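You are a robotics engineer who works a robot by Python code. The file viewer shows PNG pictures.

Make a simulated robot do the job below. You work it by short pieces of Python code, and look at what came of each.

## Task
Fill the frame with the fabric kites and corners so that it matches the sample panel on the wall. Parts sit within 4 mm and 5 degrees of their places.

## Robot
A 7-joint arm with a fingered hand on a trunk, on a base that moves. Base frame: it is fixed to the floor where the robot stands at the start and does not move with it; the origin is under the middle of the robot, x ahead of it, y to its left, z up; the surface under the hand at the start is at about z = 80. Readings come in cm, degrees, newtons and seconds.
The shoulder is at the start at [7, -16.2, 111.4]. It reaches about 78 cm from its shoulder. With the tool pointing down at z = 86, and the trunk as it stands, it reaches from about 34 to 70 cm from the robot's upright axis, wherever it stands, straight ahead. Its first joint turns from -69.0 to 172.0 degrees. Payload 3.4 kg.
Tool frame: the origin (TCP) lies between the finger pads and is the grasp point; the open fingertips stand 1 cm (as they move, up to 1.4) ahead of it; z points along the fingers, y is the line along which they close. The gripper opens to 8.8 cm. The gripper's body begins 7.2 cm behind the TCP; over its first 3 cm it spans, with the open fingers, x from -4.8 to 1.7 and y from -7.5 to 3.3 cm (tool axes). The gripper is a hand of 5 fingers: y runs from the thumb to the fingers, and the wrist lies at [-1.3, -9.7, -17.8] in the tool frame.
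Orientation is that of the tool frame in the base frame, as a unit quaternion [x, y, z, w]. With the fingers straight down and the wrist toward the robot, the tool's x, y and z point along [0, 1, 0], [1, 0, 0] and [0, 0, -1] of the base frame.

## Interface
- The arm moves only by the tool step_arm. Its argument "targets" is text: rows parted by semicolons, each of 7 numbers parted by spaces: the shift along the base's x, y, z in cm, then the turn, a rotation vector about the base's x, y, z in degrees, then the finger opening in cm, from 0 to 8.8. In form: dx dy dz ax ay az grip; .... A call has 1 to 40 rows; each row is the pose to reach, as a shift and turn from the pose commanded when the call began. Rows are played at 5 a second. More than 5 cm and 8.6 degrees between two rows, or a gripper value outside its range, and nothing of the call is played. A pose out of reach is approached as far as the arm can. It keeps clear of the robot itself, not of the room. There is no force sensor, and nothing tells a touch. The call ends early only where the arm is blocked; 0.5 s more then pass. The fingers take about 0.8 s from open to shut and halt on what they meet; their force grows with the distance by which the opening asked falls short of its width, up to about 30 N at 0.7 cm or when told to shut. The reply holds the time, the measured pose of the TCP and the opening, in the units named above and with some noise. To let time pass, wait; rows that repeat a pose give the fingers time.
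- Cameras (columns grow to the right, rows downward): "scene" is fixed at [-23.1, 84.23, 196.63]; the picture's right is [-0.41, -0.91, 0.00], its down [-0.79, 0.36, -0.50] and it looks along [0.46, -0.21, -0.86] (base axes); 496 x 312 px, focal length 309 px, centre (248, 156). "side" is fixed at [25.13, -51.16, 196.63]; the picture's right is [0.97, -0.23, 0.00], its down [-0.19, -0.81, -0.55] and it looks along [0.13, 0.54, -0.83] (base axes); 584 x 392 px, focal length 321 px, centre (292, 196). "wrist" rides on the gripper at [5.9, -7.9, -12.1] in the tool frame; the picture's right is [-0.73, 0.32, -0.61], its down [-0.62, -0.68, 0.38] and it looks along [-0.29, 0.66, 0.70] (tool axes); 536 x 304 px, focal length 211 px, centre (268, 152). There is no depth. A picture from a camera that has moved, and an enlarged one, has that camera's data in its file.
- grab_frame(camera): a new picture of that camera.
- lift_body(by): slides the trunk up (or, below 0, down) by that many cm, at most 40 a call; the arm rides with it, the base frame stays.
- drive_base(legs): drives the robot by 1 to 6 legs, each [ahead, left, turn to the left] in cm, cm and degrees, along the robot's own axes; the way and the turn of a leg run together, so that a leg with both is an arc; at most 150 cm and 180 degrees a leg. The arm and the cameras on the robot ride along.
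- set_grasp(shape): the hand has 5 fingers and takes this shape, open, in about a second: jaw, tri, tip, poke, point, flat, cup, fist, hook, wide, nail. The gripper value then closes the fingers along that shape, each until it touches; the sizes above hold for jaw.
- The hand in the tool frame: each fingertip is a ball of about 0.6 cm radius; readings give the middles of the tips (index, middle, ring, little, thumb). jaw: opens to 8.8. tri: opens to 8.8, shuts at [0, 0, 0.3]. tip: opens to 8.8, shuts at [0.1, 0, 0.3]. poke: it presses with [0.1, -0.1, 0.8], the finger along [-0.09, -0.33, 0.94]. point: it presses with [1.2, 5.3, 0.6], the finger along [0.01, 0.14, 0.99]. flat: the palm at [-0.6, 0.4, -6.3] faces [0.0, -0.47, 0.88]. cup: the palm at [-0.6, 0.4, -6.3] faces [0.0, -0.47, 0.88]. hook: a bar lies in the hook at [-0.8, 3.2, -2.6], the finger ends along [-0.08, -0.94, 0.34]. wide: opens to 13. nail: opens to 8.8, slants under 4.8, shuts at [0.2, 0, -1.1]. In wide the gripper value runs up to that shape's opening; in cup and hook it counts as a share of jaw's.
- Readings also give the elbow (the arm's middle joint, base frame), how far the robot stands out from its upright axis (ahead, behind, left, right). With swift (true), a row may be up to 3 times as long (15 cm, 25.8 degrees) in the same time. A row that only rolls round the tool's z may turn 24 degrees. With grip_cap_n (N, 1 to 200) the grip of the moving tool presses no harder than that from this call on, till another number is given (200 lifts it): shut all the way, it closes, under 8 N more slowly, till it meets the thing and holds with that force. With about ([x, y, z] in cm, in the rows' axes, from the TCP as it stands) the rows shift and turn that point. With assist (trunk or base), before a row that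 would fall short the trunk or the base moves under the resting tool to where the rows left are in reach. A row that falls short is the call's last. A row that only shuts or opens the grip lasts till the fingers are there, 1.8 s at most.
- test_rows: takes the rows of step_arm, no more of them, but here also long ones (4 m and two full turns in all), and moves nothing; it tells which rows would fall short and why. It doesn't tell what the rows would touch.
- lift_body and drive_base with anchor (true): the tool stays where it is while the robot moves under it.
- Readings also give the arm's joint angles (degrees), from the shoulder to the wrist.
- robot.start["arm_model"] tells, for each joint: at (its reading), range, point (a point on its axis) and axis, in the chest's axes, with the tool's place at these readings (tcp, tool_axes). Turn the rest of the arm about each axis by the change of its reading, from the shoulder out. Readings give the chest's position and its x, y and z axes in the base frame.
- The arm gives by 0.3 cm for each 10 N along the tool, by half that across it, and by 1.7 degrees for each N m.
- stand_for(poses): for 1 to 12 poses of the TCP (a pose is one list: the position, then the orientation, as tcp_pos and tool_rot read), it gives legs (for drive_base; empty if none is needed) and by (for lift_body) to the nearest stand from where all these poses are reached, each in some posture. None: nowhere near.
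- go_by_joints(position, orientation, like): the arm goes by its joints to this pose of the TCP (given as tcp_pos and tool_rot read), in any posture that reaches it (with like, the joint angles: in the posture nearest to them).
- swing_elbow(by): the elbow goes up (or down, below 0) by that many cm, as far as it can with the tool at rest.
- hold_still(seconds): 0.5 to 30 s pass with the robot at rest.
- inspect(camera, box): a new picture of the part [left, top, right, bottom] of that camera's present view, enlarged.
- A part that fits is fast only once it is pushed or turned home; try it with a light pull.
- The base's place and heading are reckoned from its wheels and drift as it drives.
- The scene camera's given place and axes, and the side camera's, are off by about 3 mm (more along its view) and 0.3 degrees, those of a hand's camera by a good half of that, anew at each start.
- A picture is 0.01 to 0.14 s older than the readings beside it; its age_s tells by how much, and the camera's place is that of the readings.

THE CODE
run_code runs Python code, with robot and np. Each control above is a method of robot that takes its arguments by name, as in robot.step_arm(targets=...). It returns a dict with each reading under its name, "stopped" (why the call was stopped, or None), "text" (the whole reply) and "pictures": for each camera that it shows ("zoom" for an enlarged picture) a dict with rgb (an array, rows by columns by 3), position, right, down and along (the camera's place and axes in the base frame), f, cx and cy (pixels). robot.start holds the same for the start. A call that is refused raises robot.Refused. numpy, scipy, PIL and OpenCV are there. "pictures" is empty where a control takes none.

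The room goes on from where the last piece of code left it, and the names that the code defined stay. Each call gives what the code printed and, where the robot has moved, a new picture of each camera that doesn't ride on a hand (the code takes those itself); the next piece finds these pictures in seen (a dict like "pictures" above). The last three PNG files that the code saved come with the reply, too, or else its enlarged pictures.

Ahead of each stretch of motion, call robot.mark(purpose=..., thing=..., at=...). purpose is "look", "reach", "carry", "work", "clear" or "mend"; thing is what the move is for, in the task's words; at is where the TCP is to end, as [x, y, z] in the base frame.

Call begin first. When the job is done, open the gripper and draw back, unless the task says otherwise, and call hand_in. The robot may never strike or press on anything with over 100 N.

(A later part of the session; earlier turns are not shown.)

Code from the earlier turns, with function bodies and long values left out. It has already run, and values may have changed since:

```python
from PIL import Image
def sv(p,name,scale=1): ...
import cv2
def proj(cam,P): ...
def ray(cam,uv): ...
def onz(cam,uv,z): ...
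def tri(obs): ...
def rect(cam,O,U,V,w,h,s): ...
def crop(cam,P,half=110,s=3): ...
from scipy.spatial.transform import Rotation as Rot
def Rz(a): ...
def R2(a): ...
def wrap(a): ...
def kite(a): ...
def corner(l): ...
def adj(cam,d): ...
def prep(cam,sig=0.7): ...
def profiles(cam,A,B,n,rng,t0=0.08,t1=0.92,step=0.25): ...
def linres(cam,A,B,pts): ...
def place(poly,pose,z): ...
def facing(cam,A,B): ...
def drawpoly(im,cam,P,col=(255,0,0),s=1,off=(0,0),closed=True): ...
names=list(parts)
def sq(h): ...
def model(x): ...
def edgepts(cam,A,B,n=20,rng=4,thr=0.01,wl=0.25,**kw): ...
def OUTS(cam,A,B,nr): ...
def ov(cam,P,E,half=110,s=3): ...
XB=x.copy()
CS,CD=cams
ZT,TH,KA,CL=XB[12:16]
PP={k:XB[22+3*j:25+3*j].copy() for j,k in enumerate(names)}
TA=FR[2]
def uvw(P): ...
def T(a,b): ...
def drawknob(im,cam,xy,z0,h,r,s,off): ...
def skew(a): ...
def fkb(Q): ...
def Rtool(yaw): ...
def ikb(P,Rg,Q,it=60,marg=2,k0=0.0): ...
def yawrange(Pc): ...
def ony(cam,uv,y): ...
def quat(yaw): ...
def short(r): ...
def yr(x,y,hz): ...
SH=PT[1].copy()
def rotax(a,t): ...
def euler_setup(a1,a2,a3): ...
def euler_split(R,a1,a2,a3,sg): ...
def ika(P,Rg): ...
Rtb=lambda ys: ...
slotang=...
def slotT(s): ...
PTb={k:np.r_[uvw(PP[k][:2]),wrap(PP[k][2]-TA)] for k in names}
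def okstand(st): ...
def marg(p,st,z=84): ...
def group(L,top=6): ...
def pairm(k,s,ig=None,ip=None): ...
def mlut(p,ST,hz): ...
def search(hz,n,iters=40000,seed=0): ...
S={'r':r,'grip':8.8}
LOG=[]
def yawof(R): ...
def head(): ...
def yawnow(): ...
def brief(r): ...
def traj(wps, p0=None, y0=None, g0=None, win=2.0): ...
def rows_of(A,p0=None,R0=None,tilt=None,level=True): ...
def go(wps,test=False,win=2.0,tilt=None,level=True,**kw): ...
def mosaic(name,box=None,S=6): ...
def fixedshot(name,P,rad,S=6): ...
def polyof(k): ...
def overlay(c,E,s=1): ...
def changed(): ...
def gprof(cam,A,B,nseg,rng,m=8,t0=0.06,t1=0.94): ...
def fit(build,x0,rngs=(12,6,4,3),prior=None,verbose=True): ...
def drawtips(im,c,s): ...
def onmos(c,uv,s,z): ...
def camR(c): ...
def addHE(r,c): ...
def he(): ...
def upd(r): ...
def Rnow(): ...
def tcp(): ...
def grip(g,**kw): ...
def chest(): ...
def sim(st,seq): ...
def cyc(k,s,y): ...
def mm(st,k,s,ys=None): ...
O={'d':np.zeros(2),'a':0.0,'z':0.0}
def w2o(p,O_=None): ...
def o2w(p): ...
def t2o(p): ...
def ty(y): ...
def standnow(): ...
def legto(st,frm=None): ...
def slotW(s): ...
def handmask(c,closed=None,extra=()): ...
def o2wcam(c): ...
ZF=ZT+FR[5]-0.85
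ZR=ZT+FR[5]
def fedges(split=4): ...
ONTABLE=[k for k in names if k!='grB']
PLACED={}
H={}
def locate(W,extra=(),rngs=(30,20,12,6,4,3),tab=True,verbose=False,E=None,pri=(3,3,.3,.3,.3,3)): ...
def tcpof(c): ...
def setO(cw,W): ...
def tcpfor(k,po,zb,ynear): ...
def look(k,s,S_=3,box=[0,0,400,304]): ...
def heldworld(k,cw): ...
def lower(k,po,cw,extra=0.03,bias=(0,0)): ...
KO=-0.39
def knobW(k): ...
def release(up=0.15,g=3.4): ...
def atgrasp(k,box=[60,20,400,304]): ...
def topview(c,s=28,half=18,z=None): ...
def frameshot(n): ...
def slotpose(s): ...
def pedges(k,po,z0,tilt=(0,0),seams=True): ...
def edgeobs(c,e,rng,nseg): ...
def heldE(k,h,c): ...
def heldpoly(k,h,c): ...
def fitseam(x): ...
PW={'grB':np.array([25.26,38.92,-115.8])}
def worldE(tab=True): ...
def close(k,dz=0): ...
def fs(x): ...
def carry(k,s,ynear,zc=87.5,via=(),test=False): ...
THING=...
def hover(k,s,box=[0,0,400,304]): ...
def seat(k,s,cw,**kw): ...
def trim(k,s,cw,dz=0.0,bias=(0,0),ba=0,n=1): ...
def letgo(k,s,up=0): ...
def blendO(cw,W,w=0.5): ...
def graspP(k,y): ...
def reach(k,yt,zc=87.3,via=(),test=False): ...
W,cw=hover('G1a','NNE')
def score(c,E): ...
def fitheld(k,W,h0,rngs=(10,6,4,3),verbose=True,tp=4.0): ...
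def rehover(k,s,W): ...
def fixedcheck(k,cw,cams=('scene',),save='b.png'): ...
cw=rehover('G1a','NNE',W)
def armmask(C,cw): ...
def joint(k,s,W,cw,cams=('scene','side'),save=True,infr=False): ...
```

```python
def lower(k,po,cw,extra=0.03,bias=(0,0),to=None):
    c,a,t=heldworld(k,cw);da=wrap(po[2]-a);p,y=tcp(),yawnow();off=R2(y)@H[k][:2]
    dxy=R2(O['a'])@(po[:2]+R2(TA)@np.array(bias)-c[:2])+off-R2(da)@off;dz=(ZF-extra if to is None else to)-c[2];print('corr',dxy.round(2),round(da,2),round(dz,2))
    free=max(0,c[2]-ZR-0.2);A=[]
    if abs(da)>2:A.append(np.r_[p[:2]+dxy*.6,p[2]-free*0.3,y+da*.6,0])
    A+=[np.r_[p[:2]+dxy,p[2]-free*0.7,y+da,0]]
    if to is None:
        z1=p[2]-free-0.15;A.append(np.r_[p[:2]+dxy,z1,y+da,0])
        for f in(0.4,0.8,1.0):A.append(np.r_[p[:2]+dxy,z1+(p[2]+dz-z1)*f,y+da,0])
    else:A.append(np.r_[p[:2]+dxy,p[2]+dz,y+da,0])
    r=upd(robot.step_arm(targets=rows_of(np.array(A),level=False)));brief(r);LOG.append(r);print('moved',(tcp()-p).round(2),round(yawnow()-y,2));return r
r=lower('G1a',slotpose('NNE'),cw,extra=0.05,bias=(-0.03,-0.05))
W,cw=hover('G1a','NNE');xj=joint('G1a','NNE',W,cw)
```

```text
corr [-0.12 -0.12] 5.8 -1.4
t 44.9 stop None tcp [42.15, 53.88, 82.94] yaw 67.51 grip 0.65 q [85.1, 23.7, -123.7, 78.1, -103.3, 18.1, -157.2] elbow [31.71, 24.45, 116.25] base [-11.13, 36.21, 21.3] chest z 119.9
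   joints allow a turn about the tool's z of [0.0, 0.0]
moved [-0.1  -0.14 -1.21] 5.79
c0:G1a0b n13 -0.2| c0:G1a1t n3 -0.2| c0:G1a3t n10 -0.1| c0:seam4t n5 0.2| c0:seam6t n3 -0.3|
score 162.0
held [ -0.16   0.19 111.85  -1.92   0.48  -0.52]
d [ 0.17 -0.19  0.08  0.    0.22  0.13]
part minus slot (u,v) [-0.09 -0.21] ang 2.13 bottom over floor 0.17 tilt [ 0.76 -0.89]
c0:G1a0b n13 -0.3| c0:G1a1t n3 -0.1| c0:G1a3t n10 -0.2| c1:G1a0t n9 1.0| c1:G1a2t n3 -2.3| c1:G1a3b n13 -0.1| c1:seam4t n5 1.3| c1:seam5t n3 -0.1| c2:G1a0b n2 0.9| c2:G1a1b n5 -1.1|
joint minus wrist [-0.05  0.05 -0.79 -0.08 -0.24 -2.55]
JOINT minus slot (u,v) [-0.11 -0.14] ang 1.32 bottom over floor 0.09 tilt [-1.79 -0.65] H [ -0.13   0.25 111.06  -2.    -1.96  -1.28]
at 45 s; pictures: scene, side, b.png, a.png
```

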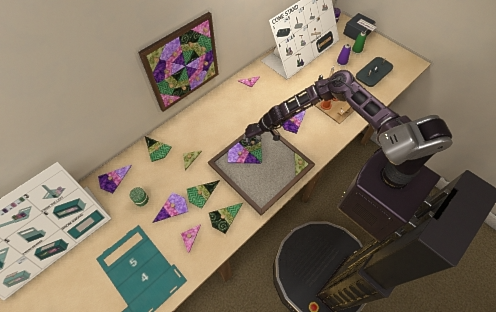

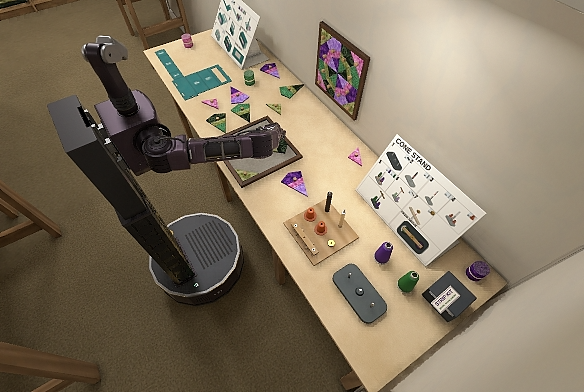

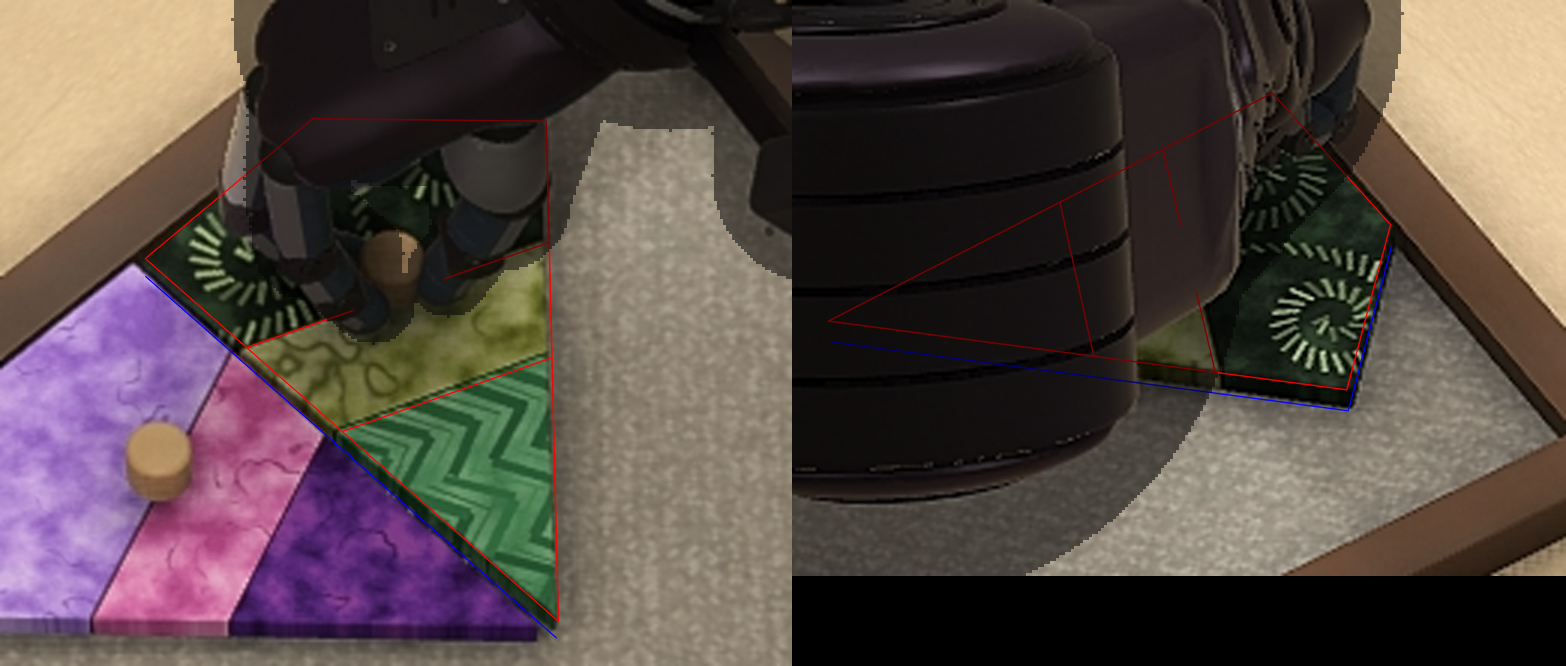

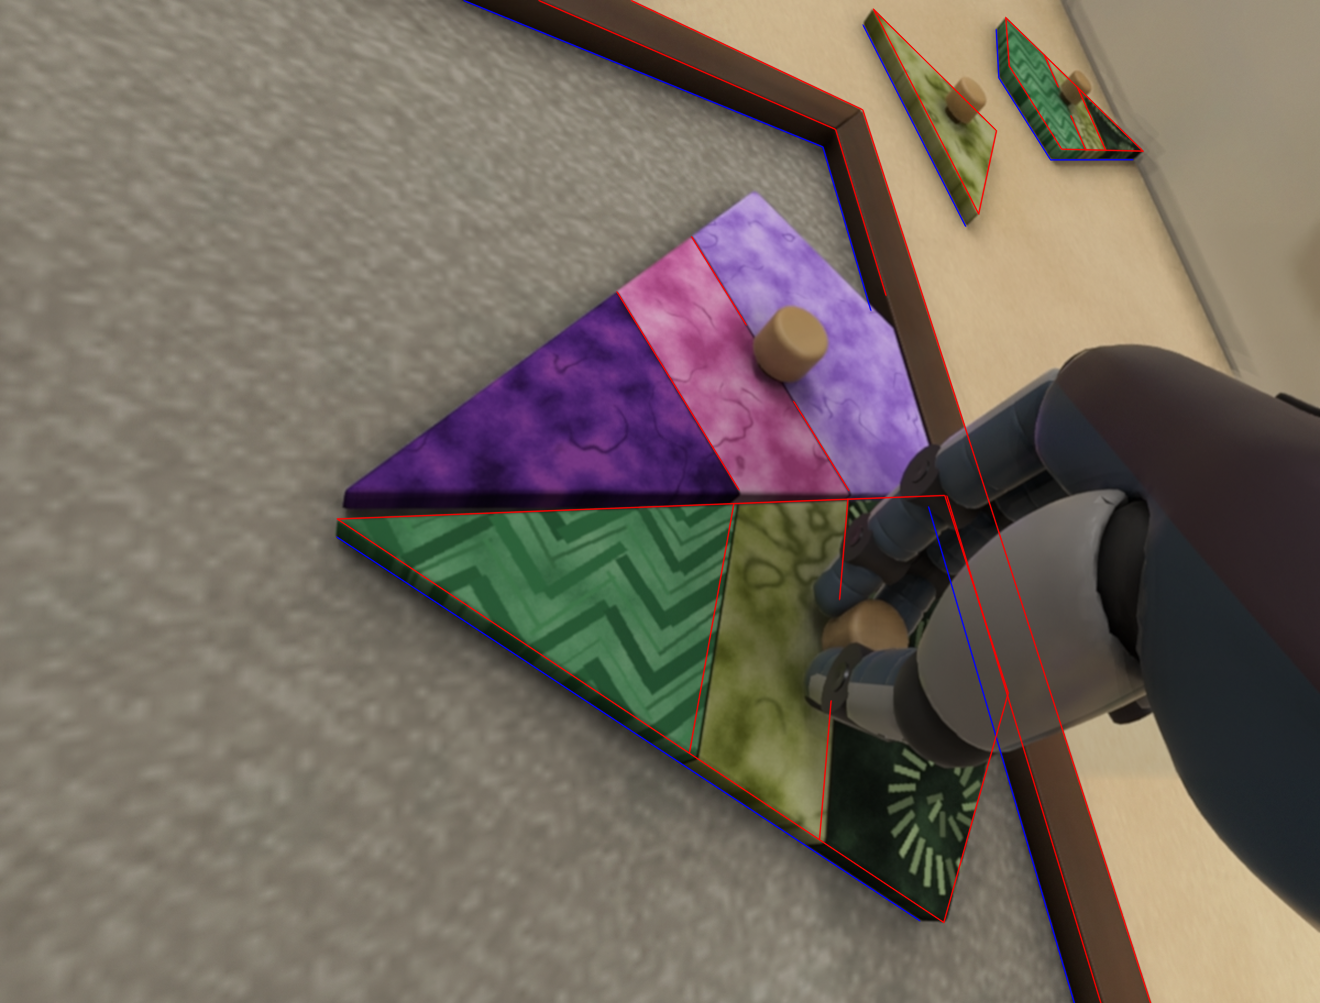

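```python
from scipy.ndimage import binary_erosion
GS=0.06
def grid(k):
    poly=polyof(k);xs=np.arange(poly[:,0].min(),poly[:,0].max(),GS);ys=np.arange(poly[:,1].min(),poly[:,1].max(),GS);X,Y=np.meshgrid(xs,ys)
    ins=np.ones(X.shape,bool)
    for i in range(len(poly)):
        a,b=poly[i],poly[(i+1)%len(poly)];d=(b-a)/np.linalg.norm(b-a);ins&=(-(X-a[0])*d[1]+(Y-a[1])*d[0])>0.16
    return np.stack([X,Y,0*X],-1),ins
def poseM(k,x):return Rot.from_rotvec(np.radians([x[4],x[5],0])).as_matrix()@Rz(x[2]),np.r_[x[:2],x[3]+TH]
def sample(C,k,x,G):
    R,c=poseM(k,x);uv=(proj(C,G@R.T+c)-0.5).astype(np.float32)
    if 'L' not in C:
        sg=max(0.3,0.035*C['f']/np.linalg.norm(c-C['position']));C['L']=cv2.GaussianBlur(np.log(np.asarray(C['rgb']).astype(np.float32)+25),(0,0),sg)
    return cv2.remap(C['L'],uv[...,0],uv[...,1],cv2.INTER_CUBIC,borderMode=cv2.BORDER_REPLICATE),uv
def valid(C,k,x,G,ins):
    R,c=poseM(k,x);_,uv=sample(C,k,x,G);h,w=C['rgb'].shape[:2]
    ok=ins&(uv[...,0]>2)&(uv[...,1]>2)&(uv[...,0]<w-3)&(uv[...,1]<h-3)
    if 'mask' in C:ok&=C['mask'][uv[...,1].astype(int).clip(0,h-1),uv[...,0].astype(int).clip(0,w-1)]==0
    cl=R.T@(C['position']-c);kn=np.array([KO if k[0] in'PG' else 0,0])
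    for z in np.linspace(0,1.6,6):ok&=np.linalg.norm(G[...,:2]+(cl[:2]-G[...,:2])*z/cl[2]-kn,axis=-1)>1.0
    return ok
def bp(I,m,s1,s2=0.45):
    m=m.astype(np.float32);g=lambda a,s:cv2.GaussianBlur(a,(0,0),s/GS)
    return (g(I*m[...,None],s1)/(g(m,s1)[...,None]+1e-6)-g(I*m[...,None],max(s2,3*s1))/(g(m,max(s2,3*s1))[...,None]+1e-6))
PP0={k:XB[22+3*j:25+3*j].copy() for j,k in enumerate(names)}
TEX={}
def talign(k,Cs,x0,free=(0,1,2,3,4,5),sig=(.3,.3,3,.3,3,3),scales=(0.25,0.12,0.06,0.05),tex=None,wts=None,verbose=True):
    G,ins=grid(k);T_,tm=tex or TEX[k];x=np.array(x0,float);free=list(free);st=np.array([.02,.02,.15,.03,.3,.3]);sig=np.array(sig)
    for s1 in scales:
      for it in range(3):
        A=np.diag(1/sig[free]**2);b=-(x-x0)[free]/sig[free]**2;info=[]
        for ci,C in enumerate(Cs):
            m=valid(C,k,x,G,ins)&tm
            if m.sum()<600:info.append(None);continue
            t=bp(T_,m,s1)[m];f=lambda x:bp(sample(C,k,x,G)[0],m,s1)[m];v=f(x)
            gain=np.sqrt((t*t).sum()/(v*v).sum());r=(v*gain-t)
            J=np.stack([(f(x+np.eye(6)[i]*st[i])-f(x-np.eye(6)[i]*st[i])).ravel()*gain/(2*st[i]) for i in free],1)
            rn=np.linalg.norm(r,axis=1);sc=np.median(rn)*2;w=np.repeat(1/(1+(rn/sc)**2),3)/(sc/2)**2*(GS/(s1*4))**2*0.2*(wts[ci] if wts else 1)
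            A=A+(J*w[:,None]).T@J;b=b-(J*w[:,None]).T@r.ravel();info.append((int(m.sum()),round(float((v*t).sum()*gain/(t*t).sum()),2)))
        x[free]+=np.linalg.solve(A,b)
    if verbose:print('  tex',k,info,'sd',np.sqrt(np.diag(np.linalg.inv(A))).round(3))
    talign.info=info
    return x
for k in names:
    G,ins=grid(k);x0=np.r_[PP0[k],ZT,0,0];Ia,ma=sample(CS,k,x0,G)[0],valid(CS,k,x0,G,ins)
    xb=talign(k,[CD],x0,free=(0,1,2),tex=(Ia,ma),scales=(.1,.06),verbose=False);dd=xb-x0;print(k,dd[:3].round(3),talign.info)
    xa=x0-dd/2;xb=x0+dd/2;Ia,ma=sample(CS,k,xa,G)[0],valid(CS,k,xa,G,ins);Ib,mb=sample(CD,k,xb,G)[0],valid(CD,k,xb,G,ins)
    c=np.r_[x0[:2],81];wa,wb=[(C['f']/np.linalg.norm(c-C['position'])**2*(C['position'][2]-81))**4 for C in(CS,CD)]
    Ib=Ib-(Ib-Ia)[ma&mb].mean(0);TEX[k]=((Ia*wa+Ib*wb).astype(np.float32)/np.float32(wa+wb),ma&mb)
def curx(k,cw):
    c,a,t=heldworld(k,cw);return np.r_[c[:2],a,c[2],-t[1],t[0]]
def rel(x,s):
    sp=slotpose(s);return '(u,v) %s ang %.2f over floor %.2f tilt %s'%((R2(-TA)@(x[:2]-sp[:2])).round(2),wrap(x[2]-sp[2]),x[3]-ZF,x[4:6].round(2))
x0=curx('G1a',cw);cwm=handmask(cw);Cs=[armmask(fixedshot(n,np.r_[x0[:2],82],10.5),cw) for n in('scene','side')]
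for cs in([cwm],[cwm]+Cs):print(rel(talign('G1a',cs,x0),'NNE'))
print(rel(talign('G1a',[Cs[0]],np.r_[x0[:3],ZF,0,0],free=(0,1,2)),'NNE'))
print(rel(talign('P1a',[cwm],np.r_[PW['P1a'],ZF,0,0]),'NNW'))
```

```text
P1a [-0.003  0.035  0.006] [(18672, 0.98)]
P2a [ 0.001  0.031 -0.015] [(18571, 0.98)]
G1a [ 0.001  0.038 -0.006] [(18450, 0.94)]
G2a [-0.005  0.042  0.001] [(18235, 0.98)]
P2b [-0.005  0.046 -0.016] [(18170, 0.98)]
P1b [0.001 0.05  0.037] [(18444, 0.98)]
G2b [-0.001  0.054 -0.021] [(18503, 0.98)]
G1b [ 0.003  0.057 -0.004] [(18609, 0.97)]
pkA [-0.001  0.04   0.019] [(5818, 0.99)]
grA [-0.002  0.046 -0.017] [(5688, 0.99)]
pkB [0.001 0.052 0.002] [(5925, 0.98)]
grB [ 0.001 -0.005  0.04 ] [(6348, 0.98)]
  tex G1a [(11081, 0.97)] sd [0.004 0.003 0.039 0.007 0.087 0.089]
(u,v) [-0.05 -0.18] ang 1.80 over floor 0.10 tilt [-0.03  0.07]
  tex G1a [(10957, 0.83), (10861, 0.94), (4944, 0.93)] sd [0.002 0.001 0.024 0.003 0.062 0.033]
(u,v) [ 0.03 -0.1 ] ang 1.80 over floor 0.01 tilt [-0.47 -0.47]
  tex G1a [(10893, 0.94)] sd [0.001 0.001 0.015]
(u,v) [ 0.03 -0.09] ang 1.75 over floor 0.00 tilt [0. 0.]
  tex P1a [(16971, 0.97)] sd [0.004 0.009 0.033 0.01  0.052 0.066]
(u,v) [-0.06 -0.08] ang 0.01 over floor 0.10 tilt [ 0.03 -0.02]
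at 45 s; pictures: 530_zoom.png, 532_zoom.png
```

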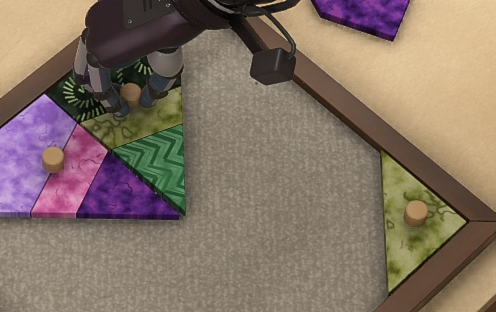

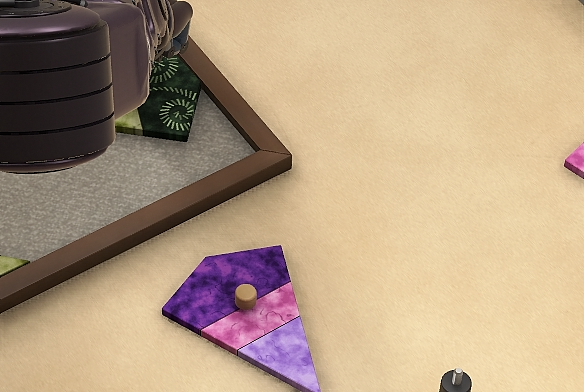

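```python
def setH(k,cw,x):
    p,R=tcpof(cw);Rl=R@Rtool(0).T;cc=Rl.T@(np.r_[x[:2],x[3]]-p);Rp=Rl.T@poseM(k,x)[0]
    H[k]=np.r_[cc[:2],np.degrees(np.arctan2(Rp[1,0],Rp[0,0])),cc[2],-np.degrees(Rp[1,2]),np.degrees(Rp[0,2])]
def hullmask(C,k,x):
    C=dict(C);M=C['mask'].copy();P=proj(C,np.array([e[i] for e in pedges(k,x,x[3],x[4:6],False) for i in(1,3)]));cv2.fillConvexPoly(M,cv2.convexHull(P.astype(np.int32)),1);C['mask']=cv2.dilate(M,np.ones((5,5),np.uint8));return C
def theld(k,W):
    c=handmask(o2wcam(W));x0=curx(k,c);best=None
    for da in(0,-4,4,-8,8):
        x=talign(k,[c],x0+[0,0,da,0,0,0],verbose=False,sig=(.3,.3,6,.2,4,4));q=talign.info[0]
        if q and(best is None or q[1]>best[0]):best=(q[1],x,q)
        if best and best[0]>0.9:break
    setH(k,c,best[1]);print('held',H[k].round(2),best[2]);return best[0]
def survey(ks,cw=None,verbose=True):
    Fs=[frameshot(n) for n in('scene','side')]
    if cw is not None:Fs=[armmask(C,cw) for C in Fs]
    for k in ks:
        x=talign(k,Fs,np.r_[PW[k],ZF-0.02,0,0],sig=(.3,.3,3,.03,.3,.3),verbose=False)
        if any(q and q[1]>0.8 for q in talign.info):PW[k]=x[:3];PZ[k]=x[3]
        if verbose:print(' ',k,PLACED[k],rel(x,PLACED[k]),talign.info)
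    return Fs
PZ={}
def measure(k,s,nb=True,pic=True):
    W=mosaic('wrist',[0,0,400,304],3);theld(k,W)
    cw,d=locate(W,[heldpoly(k,H[k],W)],rngs=(15,10,6,4,3),pri=(.5,.5,.3,.2,.2,.5));x=curx(k,cw);print('edges: d',d.round(2),rel(x,s))
    Fs=[armmask(frameshot(n),cw) for n in('scene','side')];Fh=[hullmask(C,k,x) for C in Fs];cm=hullmask(handmask(cw),k,x);D=[];Wt=[]
    for j in PW:
        if j==k:continue
        xj=talign(j,Fh,np.r_[PW[j],ZF-0.02,0,0],sig=(.1,.1,1,.02,.2,.2),scales=(.12,.06),verbose=False);q=talign.info
        if any(a and a[1]>0.8 and a[0]>2500 for a in q):PW[j]=xj[:3]
        xj=np.r_[PW[j],ZF-0.02,0,0];xa=talign(j,[cm],xj,scales=(.12,.06,.05),sig=(.3,.3,1,.3,.3,.3),verbose=False);a=talign.info[0];txt=''
        if a and a[1]>0.8 and a[0]>3000:D.append((xj-xa)[[0,1,3]]);Wt.append(a[0]/np.linalg.norm(xj[:2]-x[:2])**2);txt='wrist offset %s %s'%((xj-xa).round(2),a)
        if np.linalg.norm(xj[:2]-x[:2])<12 or txt:print('   ',j,PLACED[j],rel(xj,PLACED[j])[:32],txt)
    if D:
        sh=np.average(D,0,Wt);cw=adj(cw,np.r_[sh,0,0,0]);x=curx(k,cw);print('neighbours:',rel(x,s))
    sg=0.02 if D else 0.05
    x2=talign(k,Fs,x,free=(0,1,2,3),sig=(sg,sg,.1,sg,1,1),scales=(.12,.06,.05),verbose=False,wts=(.05,.05));q=talign.info
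    if any(a and a[1]>0.75 for a in q):cw=adj(cw,np.r_[(x2-x)[[0,1,3]],0,0,x2[2]-x[2]]);cw=adj(cw,np.r_[(x2-curx(k,cw))[[0,1,3]],0,0,0]);x=curx(k,cw)
    print('FINAL',rel(x,s),q)
    if pic:Image.fromarray(np.hstack([np.asarray(W['rgb'])[:,200:],cv2.resize(topview(Fs[0]),(912,912))])).save('a.png')
    return W,cw
x=talign('G1a',[cwm],x0);setH('G1a',cw,x);cw=adj(cw,np.r_[R2(TA)@[0.08,0.085],-0.1,0,0,0]);print(rel(curx('G1a',cw),'NNE'))
trim('G1a','NNE',cw,dz=0.1,n=2)
W,cw=measure('G1a','NNE')
```

```text
tex G1a [(11081, 0.97)] sd [0.004 0.003 0.039 0.007 0.087 0.089]
(u,v) [ 0.03 -0.1 ] ang 1.80 over floor -0.00 tilt [-0.03  0.07]
t 45.6 stop None tcp [42.11, 53.86, 82.92] yaw 65.63 grip 0.65 q [84.6, 24.0, -122.4, 79.3, -110.4, 20.1, -149.7] elbow [31.77, 24.5, 115.51] base [-11.13, 36.21, 21.3] chest z 119.89
   joints allow a turn about the tool's z of [130.0, 0.0]
asked [-0.06  0.07] -1.8 moved [-0.09  0.01 -0.  ] -1.93
held [ -0.12   0.18 113.34  -2.01  -0.17  -0.04] (11052, 0.97)
edges: d [ 0.2  -0.14  0.12  0.01  0.23  0.22] (u,v) [-0.09 -0.09] ang 1.77 over floor 0.11 tilt [-0.01  0.1 ]
    P1a NNW (u,v) [0.01 0.07] ang 0.34 over  wrist offset [ 0.05  0.13 -0.02 -0.13 -0.05 -0.03] (17063, 0.97)
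neighbours: (u,v) [-0.    0.01] ang 1.77 over floor -0.02 tilt [-0.01  0.1 ]
FINAL (u,v) [-0.01  0.03] ang 1.75 over floor 0.00 tilt [-0.01  0.1 ] [(10878, 0.94), (4938, 0.85)]
at 46 s; pictures: scene, side, a.png
```

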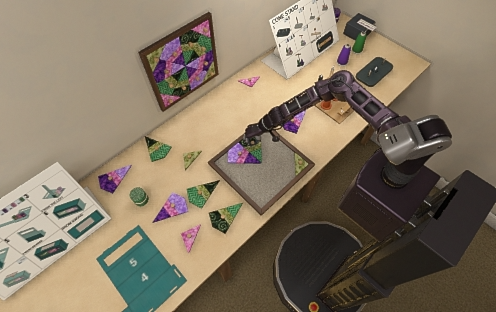

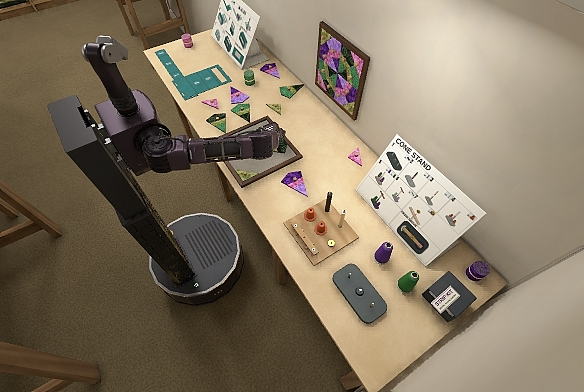

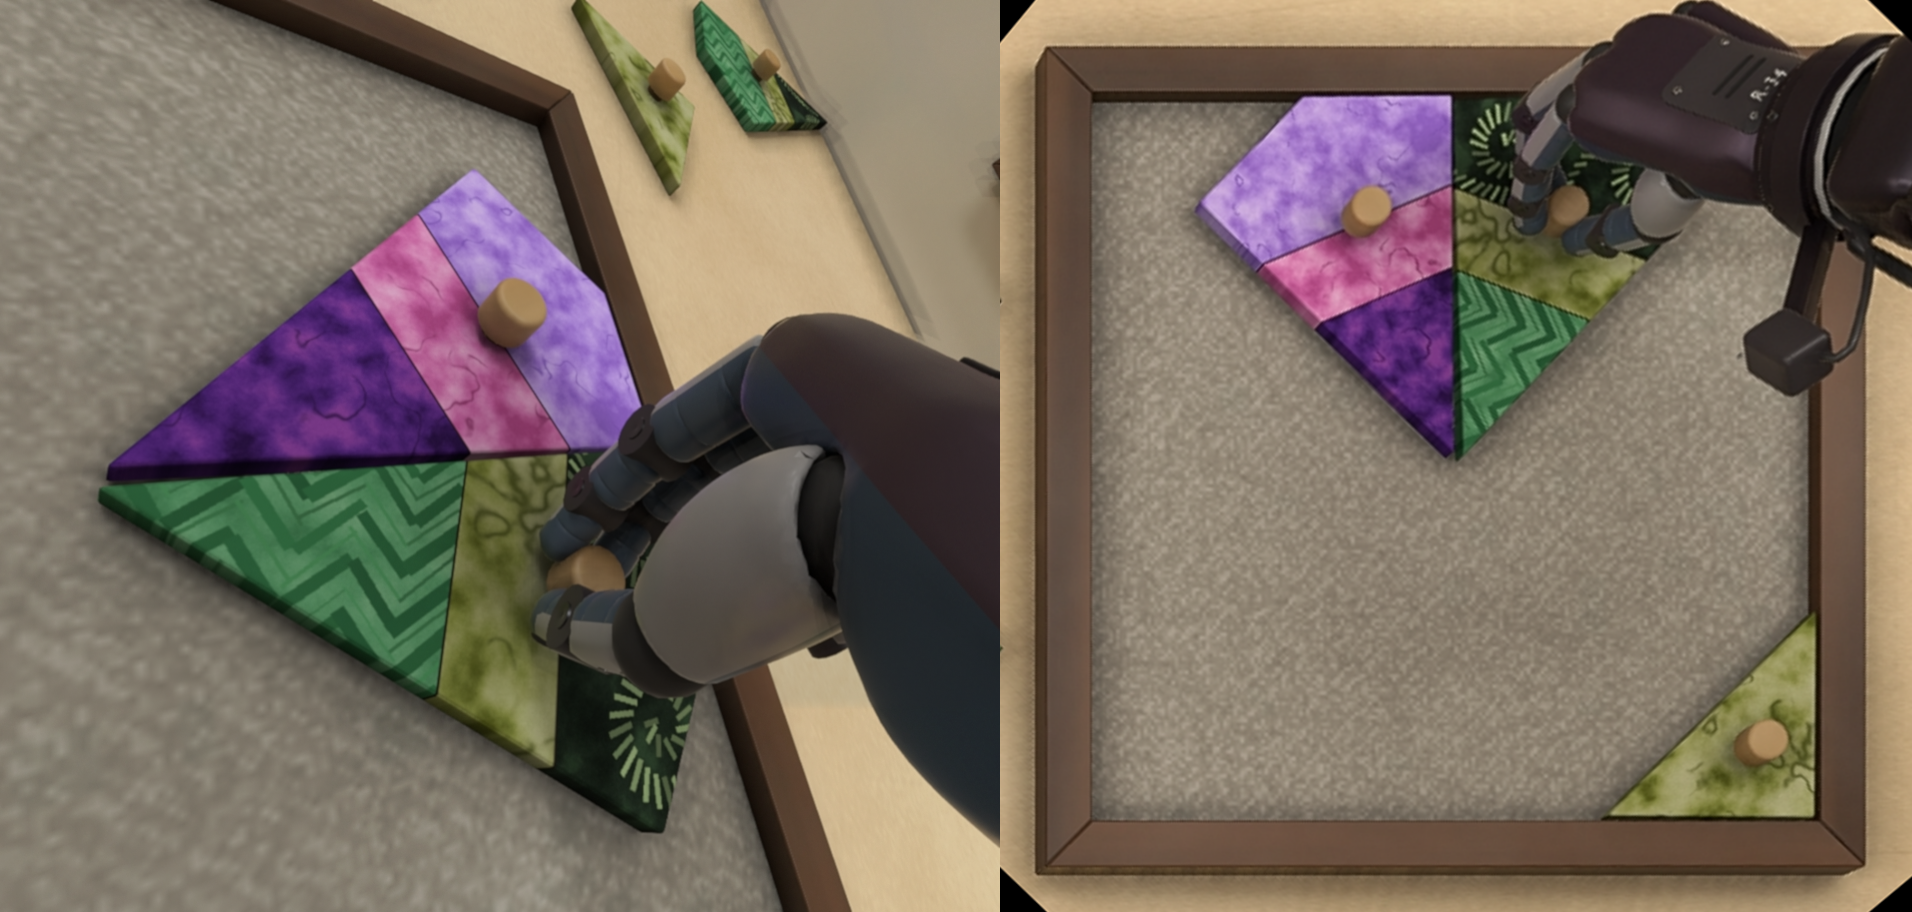

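```python
trim('G1a','NNE',cw,dz=0.16,ba=0.6,n=2)
W,cw=measure('G1a','NNE')
```

```text
t 46.3 stop None tcp [42.11, 53.94, 82.99] yaw 64.59 grip 0.65 q [84.5, 24.3, -121.9, 79.6, -111.6, 20.8, -148.1] elbow [31.89, 24.3, 115.73] base [-11.14, 36.21, 21.3] chest z 119.89
   joints allow a turn about the tool's z of [130.0, 0.0]
asked [ 0.02 -0.03] -1.15 moved [ 0.03 -0.12  0.18] -0.85
held [ -0.12   0.18 113.35  -2.01   0.14  -0.49] (11062, 0.97)
edges: d [ 0.23 -0.01  0.08 -0.06  0.26  0.19] (u,v) [-0.04 -0.1 ] ang 0.90 over floor 0.23 tilt [0.55 0.27]
    P1a NNW (u,v) [0.01 0.06] ang 0.36 over  wrist offset [ 0.05  0.1   0.01 -0.12 -0.05  0.01] (17221, 0.97)
neighbours: (u,v) [ 0.03 -0.03] ang 0.90 over floor 0.11 tilt [0.55 0.27]
FINAL (u,v) [ 0.03 -0.02] ang 0.87 over floor 0.14 tilt [0.55 0.27] [(10821, 0.94), (4879, 0.85)]
at 46 s; pictures: scene, side, a.png
```

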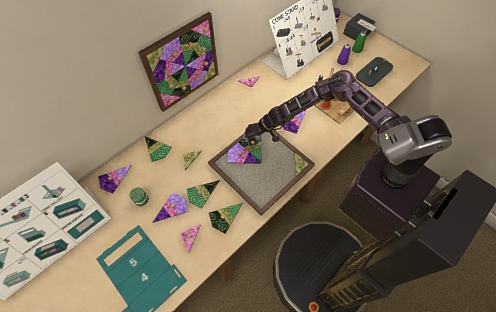

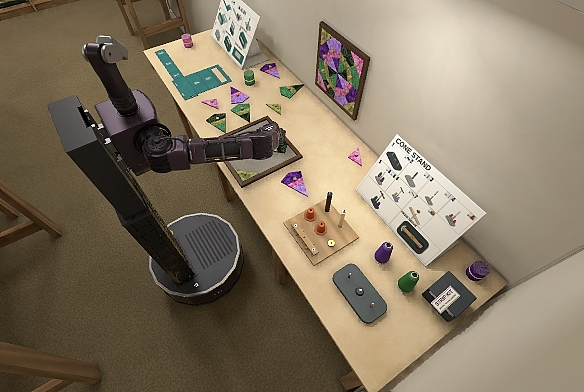

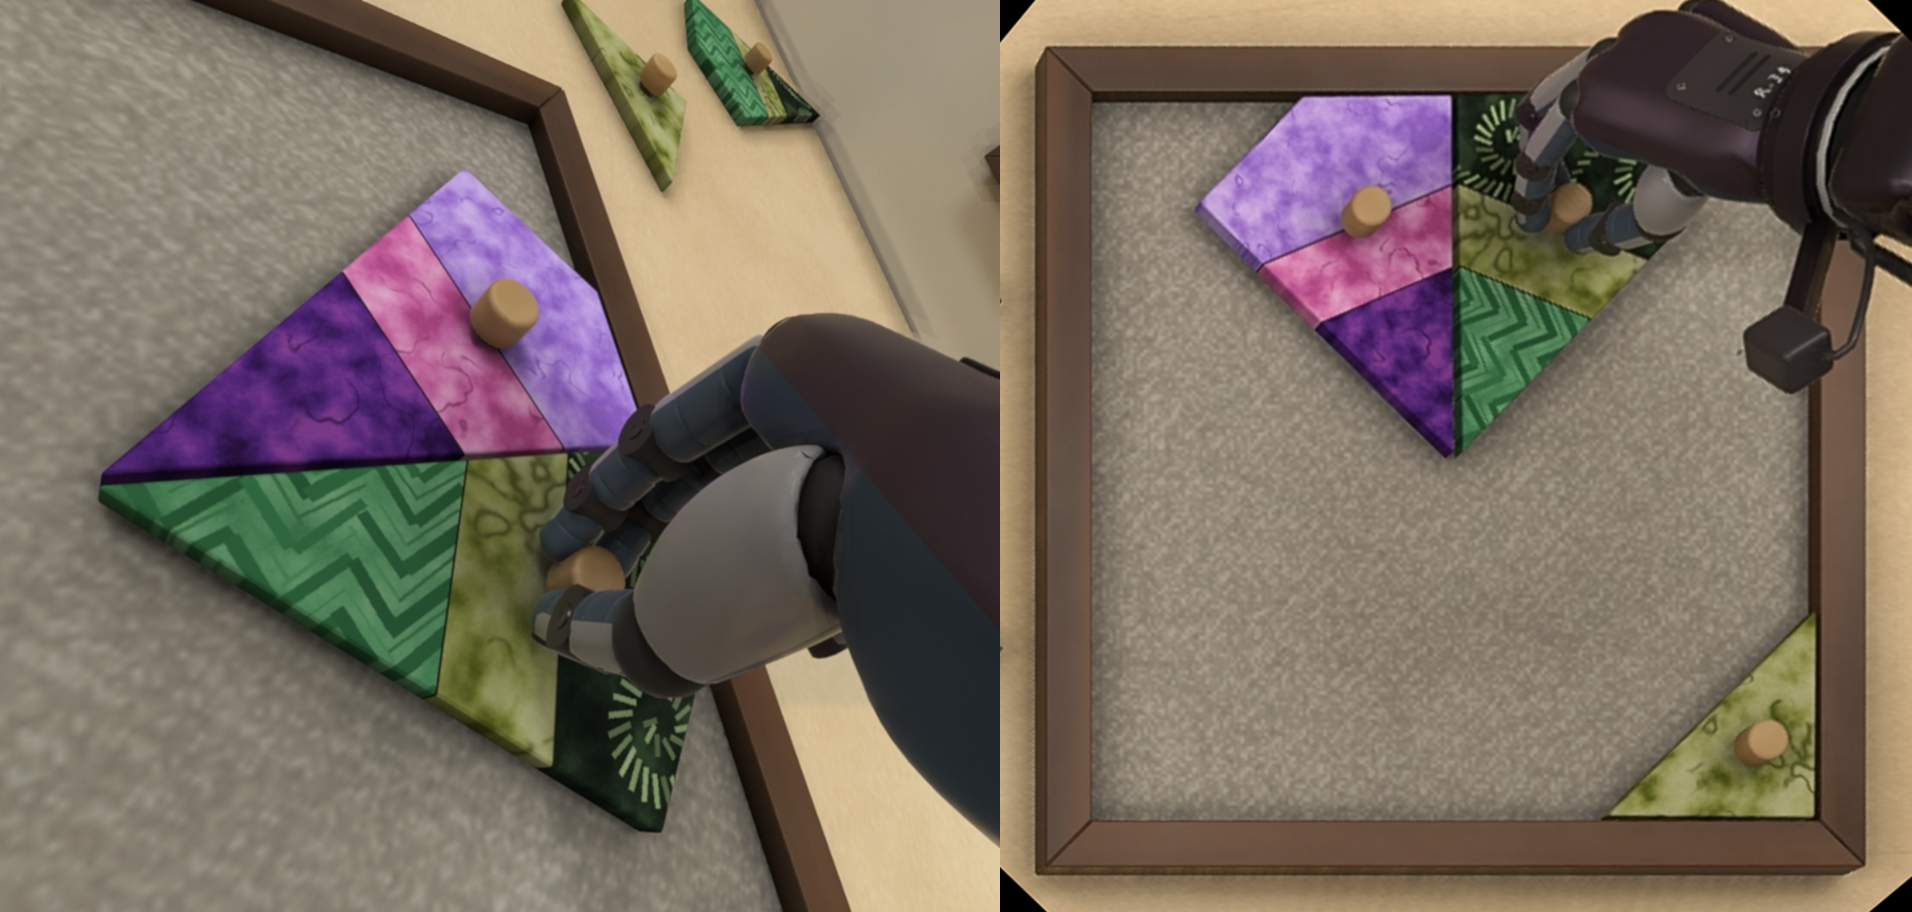

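```python
def setdown(k,s,cw,bias=(0,0),ba=0,rest=0.03):
    x=curx(k,cw);trim(k,s,cw,dz=min(0,ZF+rest-x[3]),bias=bias,ba=ba,n=1)
def letgo(k,s):
    robot.mark(purpose='clear',thing=THING[k[:2]],at=(tcp()+[0,0,4]).round(1).tolist())
    release(0);W,cw=measure(k,s);PW[k]=curx(k,cw)[:3];PLACED[k]=s;return W,cw
setdown('G1a','NNE',cw,bias=(0.02,0.02))
W,cw=letgo('G1a','NNE')
```

```text
t 46.8 stop None tcp [42.11, 54.0, 82.89] yaw 63.65 grip 0.65 q [83.9, 24.4, -121.0, 79.8, -114.0, 21.7, -145.5] elbow [31.6, 24.03, 115.46] base [-11.14, 36.21, 21.3] chest z 119.9
   joints allow a turn about the tool's z of [120.0, 0.0]
asked [-0.02  0.03] -0.87 moved [ 0.04  0.22 -0.17] -0.98
t 48.3 stop None tcp [42.12, 53.98, 82.88] yaw 63.65 grip 3.38 q [83.9, 24.4, -121.1, 79.8, -114.0, 21.7, -145.5] elbow [31.6, 24.03, 115.46] base [-11.13, 36.21, 21.3] chest z 119.89
   joints allow a turn about the tool's z of [120.0, 0.0]
held [ -0.13   0.17 113.59  -2.    -0.4   -0.07] (9192, 0.96)
edges: d [ 0.07 -0.12  0.13 -0.02  0.3   0.03] (u,v) [-0.12 -0.02] ang 0.04 over floor 0.10 tilt [-0.06 -0.02]
    P1a NNW (u,v) [0.01 0.07] ang 0.37 over  wrist offset [ 0.07  0.06  0.08 -0.11  0.01  0.1 ] (16824, 0.97)
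neighbours: (u,v) [-0.03  0.01] ang 0.04 over floor -0.01 tilt [-0.06 -0.02]
FINAL (u,v) [-0.03  0.03] ang 0.08 over floor 0.02 tilt [-0.06 -0.02] [(10233, 0.95), (5268, 0.94)]
at 48 s; pictures: scene, side, a.png
```

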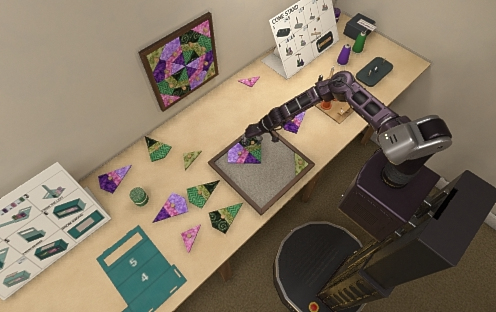

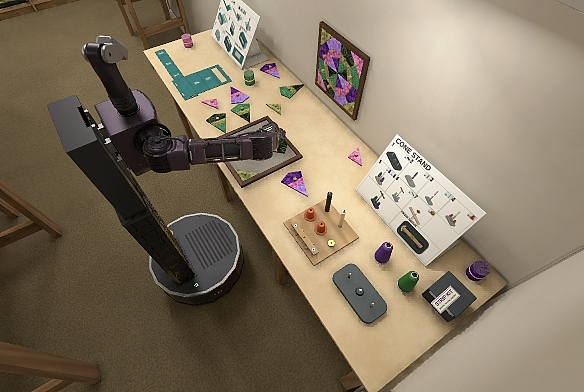

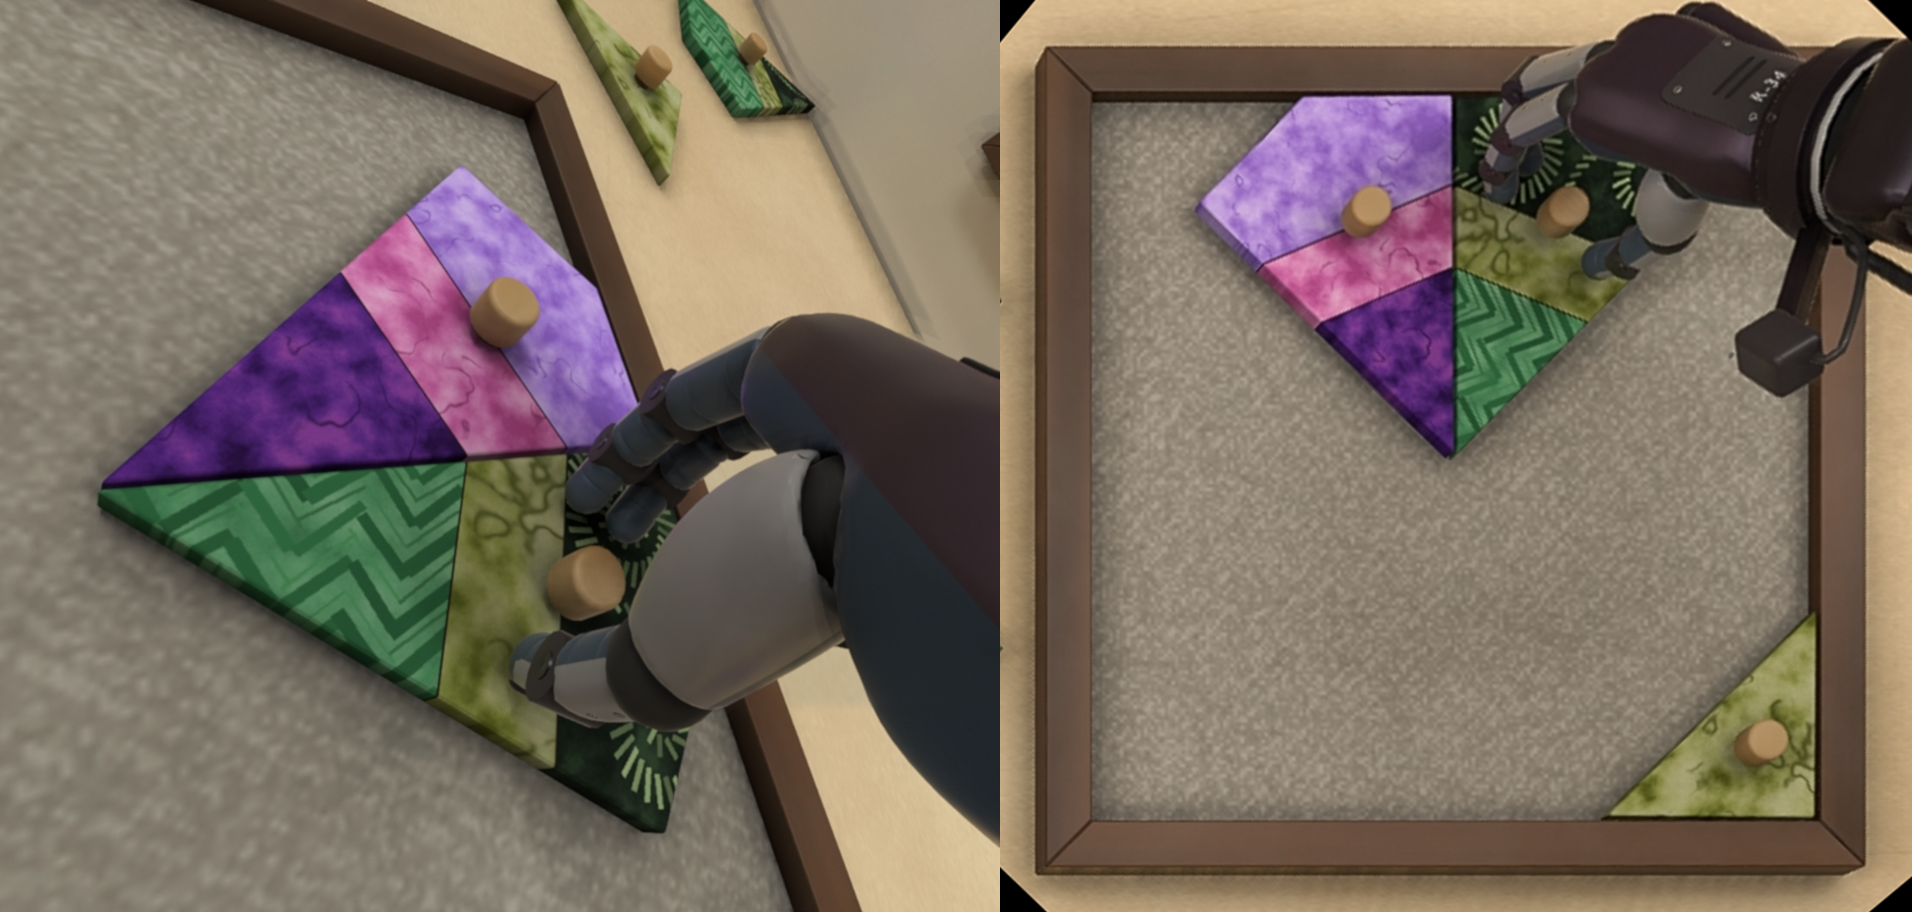

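```python
blendO(cw,W);st=standnow();print(st)
def cyc(k,s,y,ex=0):
    d=wrap(slotang[s]-PTb[k][2]);return [(PTb[k],87,y),(PTb[k],82,y),(PTb[k],87,y),(slotT(s),87,y+d),(slotT(s),84.2,y+d),(slotT(s),84.2,y+d+ex),(slotT(s),82.8,y+d+ex),(slotT(s),87,y+d+ex)]
for y in(-80,-85,-90,-95,-100,-105):print(y,[sim(st,cyc('P2a','ESE',y,e)) for e in(0,8)])
```

```text
O [0.08 0.89] 0.3 dz -0.02
[  0.81908541  37.00544658   1.6886712  119.89      ]
-80 [(3, 'joint 3, 7 at its end (1 is at the shoulder)', 'short by 0.5 cm and 6.0 degrees'), (3, 'joint 3, 7 at its end (1 is at the shoulder)', 'short by 0.5 cm and 6.0 degrees')]
-85 ['ok', (5, 'joint 3, 7 at its end (1 is at the shoulder)', 'short by 0.1 cm and 6.0 degrees')]
-90 ['ok', (7, 'joint 3, 7 at its end (1 is at the shoulder)', 'short by 3.1 cm and 1.0 degrees')]
-95 ['ok', 'ok']
-100 ['ok', 'ok']
-105 ['ok', 'ok']
at 48 s; pictures: scene, side
```

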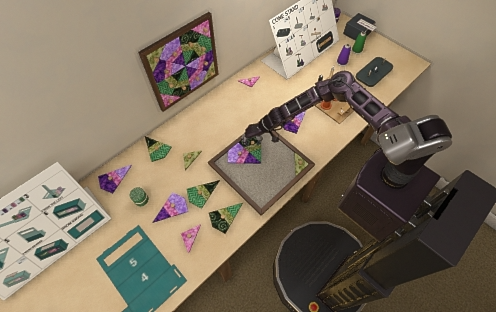

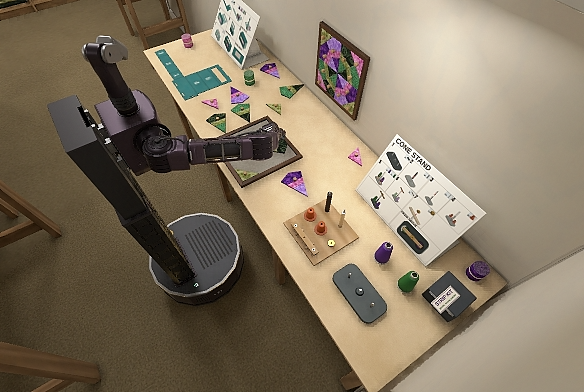

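```python
KH=np.array([0.08,0.07])
def graspP(k,y):
    return np.r_[w2o(knobW(k))-R2(y)@KH,ZT+2.06+O['z']]
def atgrasp(k,box=[60,20,400,304]):
    W=handmask(mosaic('wrist',box,3));po=np.r_[w2o(PP[k]),PP[k][2]+O['a'],ZT+O['z'],0,0]
    x=talign(k,[W],po,scales=(0.4,0.25,0.12,0.06,0.05))
    kn=x[:2]+(R2(x[2])@[KO,0] if k[0] in'PG' else 0);y=yawnow();p=tcp();S['kn']=R2(-y)@(kn-p[:2])
    print('part',x.round(2),'minus expected',(x-po).round(2),'knob in hand frame',S['kn'].round(2),'z',round(x[3]-p[2],2))
    setH(k,W,x)
    im=overlay(W,pedges(k,x,x[3],x[4:6]),1);drawknob(im,W,kn,x[3]+TH,1.5,0.8,1,(0,0));Image.fromarray(im).save('a.png');return W,x
r=reach('P2a',-98)
W,x=atgrasp('P2a')
```

```text
t 53.5 stop None tcp [46.24, 31.93, 82.06] yaw -78.07 grip 3.49 q [85.8, 20.6, -136.4, 67.3, -95.1, 76.1, -27.7] elbow [31.51, 25.74, 117.95] base [-11.13, 36.21, 21.3] chest z 122.22
   joints allow a turn about the tool's z of [30.0, -120.0]
  tex P2a [(9226, 0.94)] sd [0.004 0.008 0.056 0.011 0.104 0.126]
part [ 46.4   31.35 -69.22  79.98  -0.06   0.15] minus expected [-0.16 -0.3   0.02 -0.1  -0.06  0.15] knob in hand frame [ 0.25 -0.01] z -2.02
at 54 s; pictures: scene, side, a.png
```

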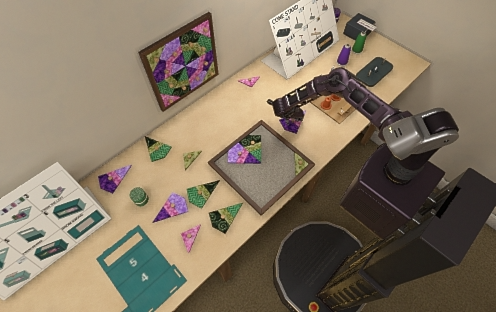

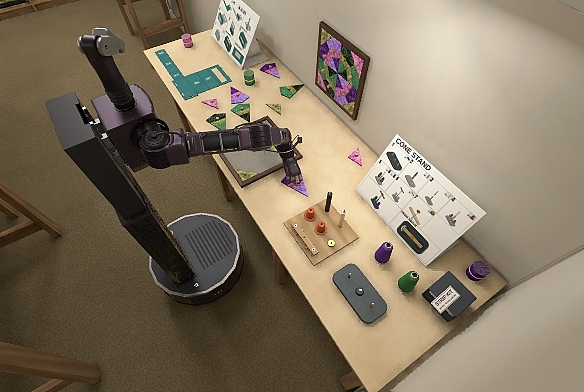

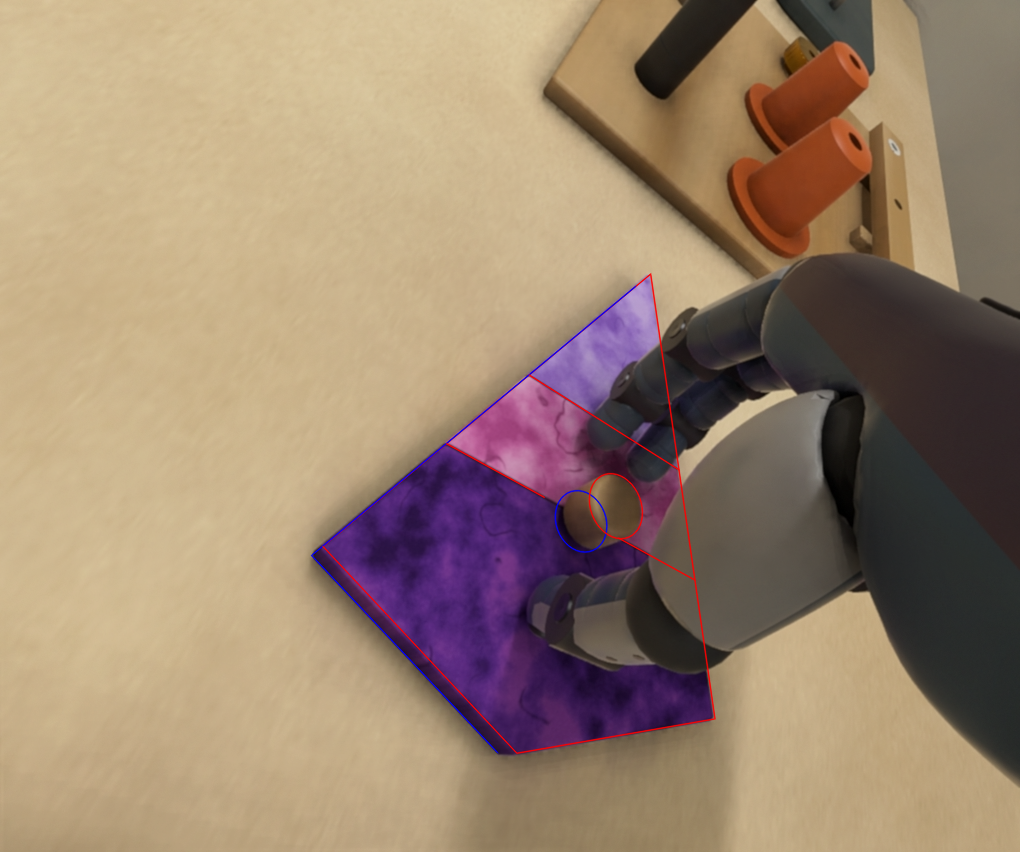

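```python
def close(k):
    e=KH-S['kn'];d=-R2(yawnow())@e;dz=np.clip(H[k][3]+2.04,-0.3,0.3)
    if np.linalg.norm(e)>0.12 or abs(dz)>0.1:
        t='%.3f %.3f %.3f 0 0 0 '%(d[0],d[1],dz);txt=t+'2.8;'+t+'0';H[k][:2]+=e;H[k][3]-=dz
    else:txt='0 0 0 0 0 0 0'
    r=upd(robot.step_arm(targets=txt,grip_cap_n=10));S['grip']=0;brief(r);print(r['fingertips'])
    ONTABLE.remove(k);W=mosaic('wrist',[60,20,400,304],3);q=theld(k,W)
    assert r['grip_width']>0.4 and q>0.85 and abs(H[k][3]+2.04)<0.3;return W
W=close('P2a')
r=carry('P2a','ESE',ty(58))
W,cw=measure('P2a','ESE')
```

```text
t 55.2 stop None tcp [46.29, 31.71, 82.02] yaw -78.07 grip 1.02 q [85.8, 20.8, -136.5, 67.5, -95.2, 76.0, -27.6] elbow [31.62, 25.67, 117.8] base [-11.14, 36.21, 21.3] chest z 122.22
   joints allow a turn about the tool's z of [30.0, -140.0]
[[0.72, 0.98, 0.33], [-0.68, 1.02, 0.3], [-2.06, -0.58, -4.85], [-3.12, -0.73, -5.37], [0.01, -1.03, 0.16]]
held [ 0.58  0.1   8.72 -2.   -0.1   0.02] (11848, 0.97)
t 60.7 stop None tcp [31.84, 43.99, 84.24] yaw 78.41 grip 1.01 q [93.7, 44.3, -130.6, 114.6, -134.8, 21.6, -138.2] elbow [30.32, 13.42, 117.78] base [-11.13, 36.21, 21.3] chest z 118.27
   joints allow a turn about the tool's z of [60.0, -10.0]
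held [ 0.6   0.13  7.82 -1.99 -0.62  1.01] (11804, 0.98)
edges: d [ 0.15 -0.09 -0.03 -0.11  0.15  0.07] (u,v) [ 0.01 -0.11] ang -1.11 over floor 1.45 tilt [-1.18 -0.17]
    grB BR (u,v) [-0.01  0.02] ang -0.45 ov wrist offset [ 0.01 -0.03  0.06 -0.04 -0.04 -0.15] (6341, 0.95)
    P1a NNW (u,v) [-0.01  0.09] ang 0.35 ove wrist offset [-0.05 -0.05  0.03 -0.02  0.   -0.05] (9463, 0.9)
neighbours: (u,v) [-0.01 -0.14] ang -1.11 over floor 1.41 tilt [-1.18 -0.17]
FINAL (u,v) [ 0.   -0.14] ang -1.11 over floor 1.41 tilt [-1.18 -0.17] [(11746, 0.88), None]
at 61 s; pictures: scene, side, a.png
```

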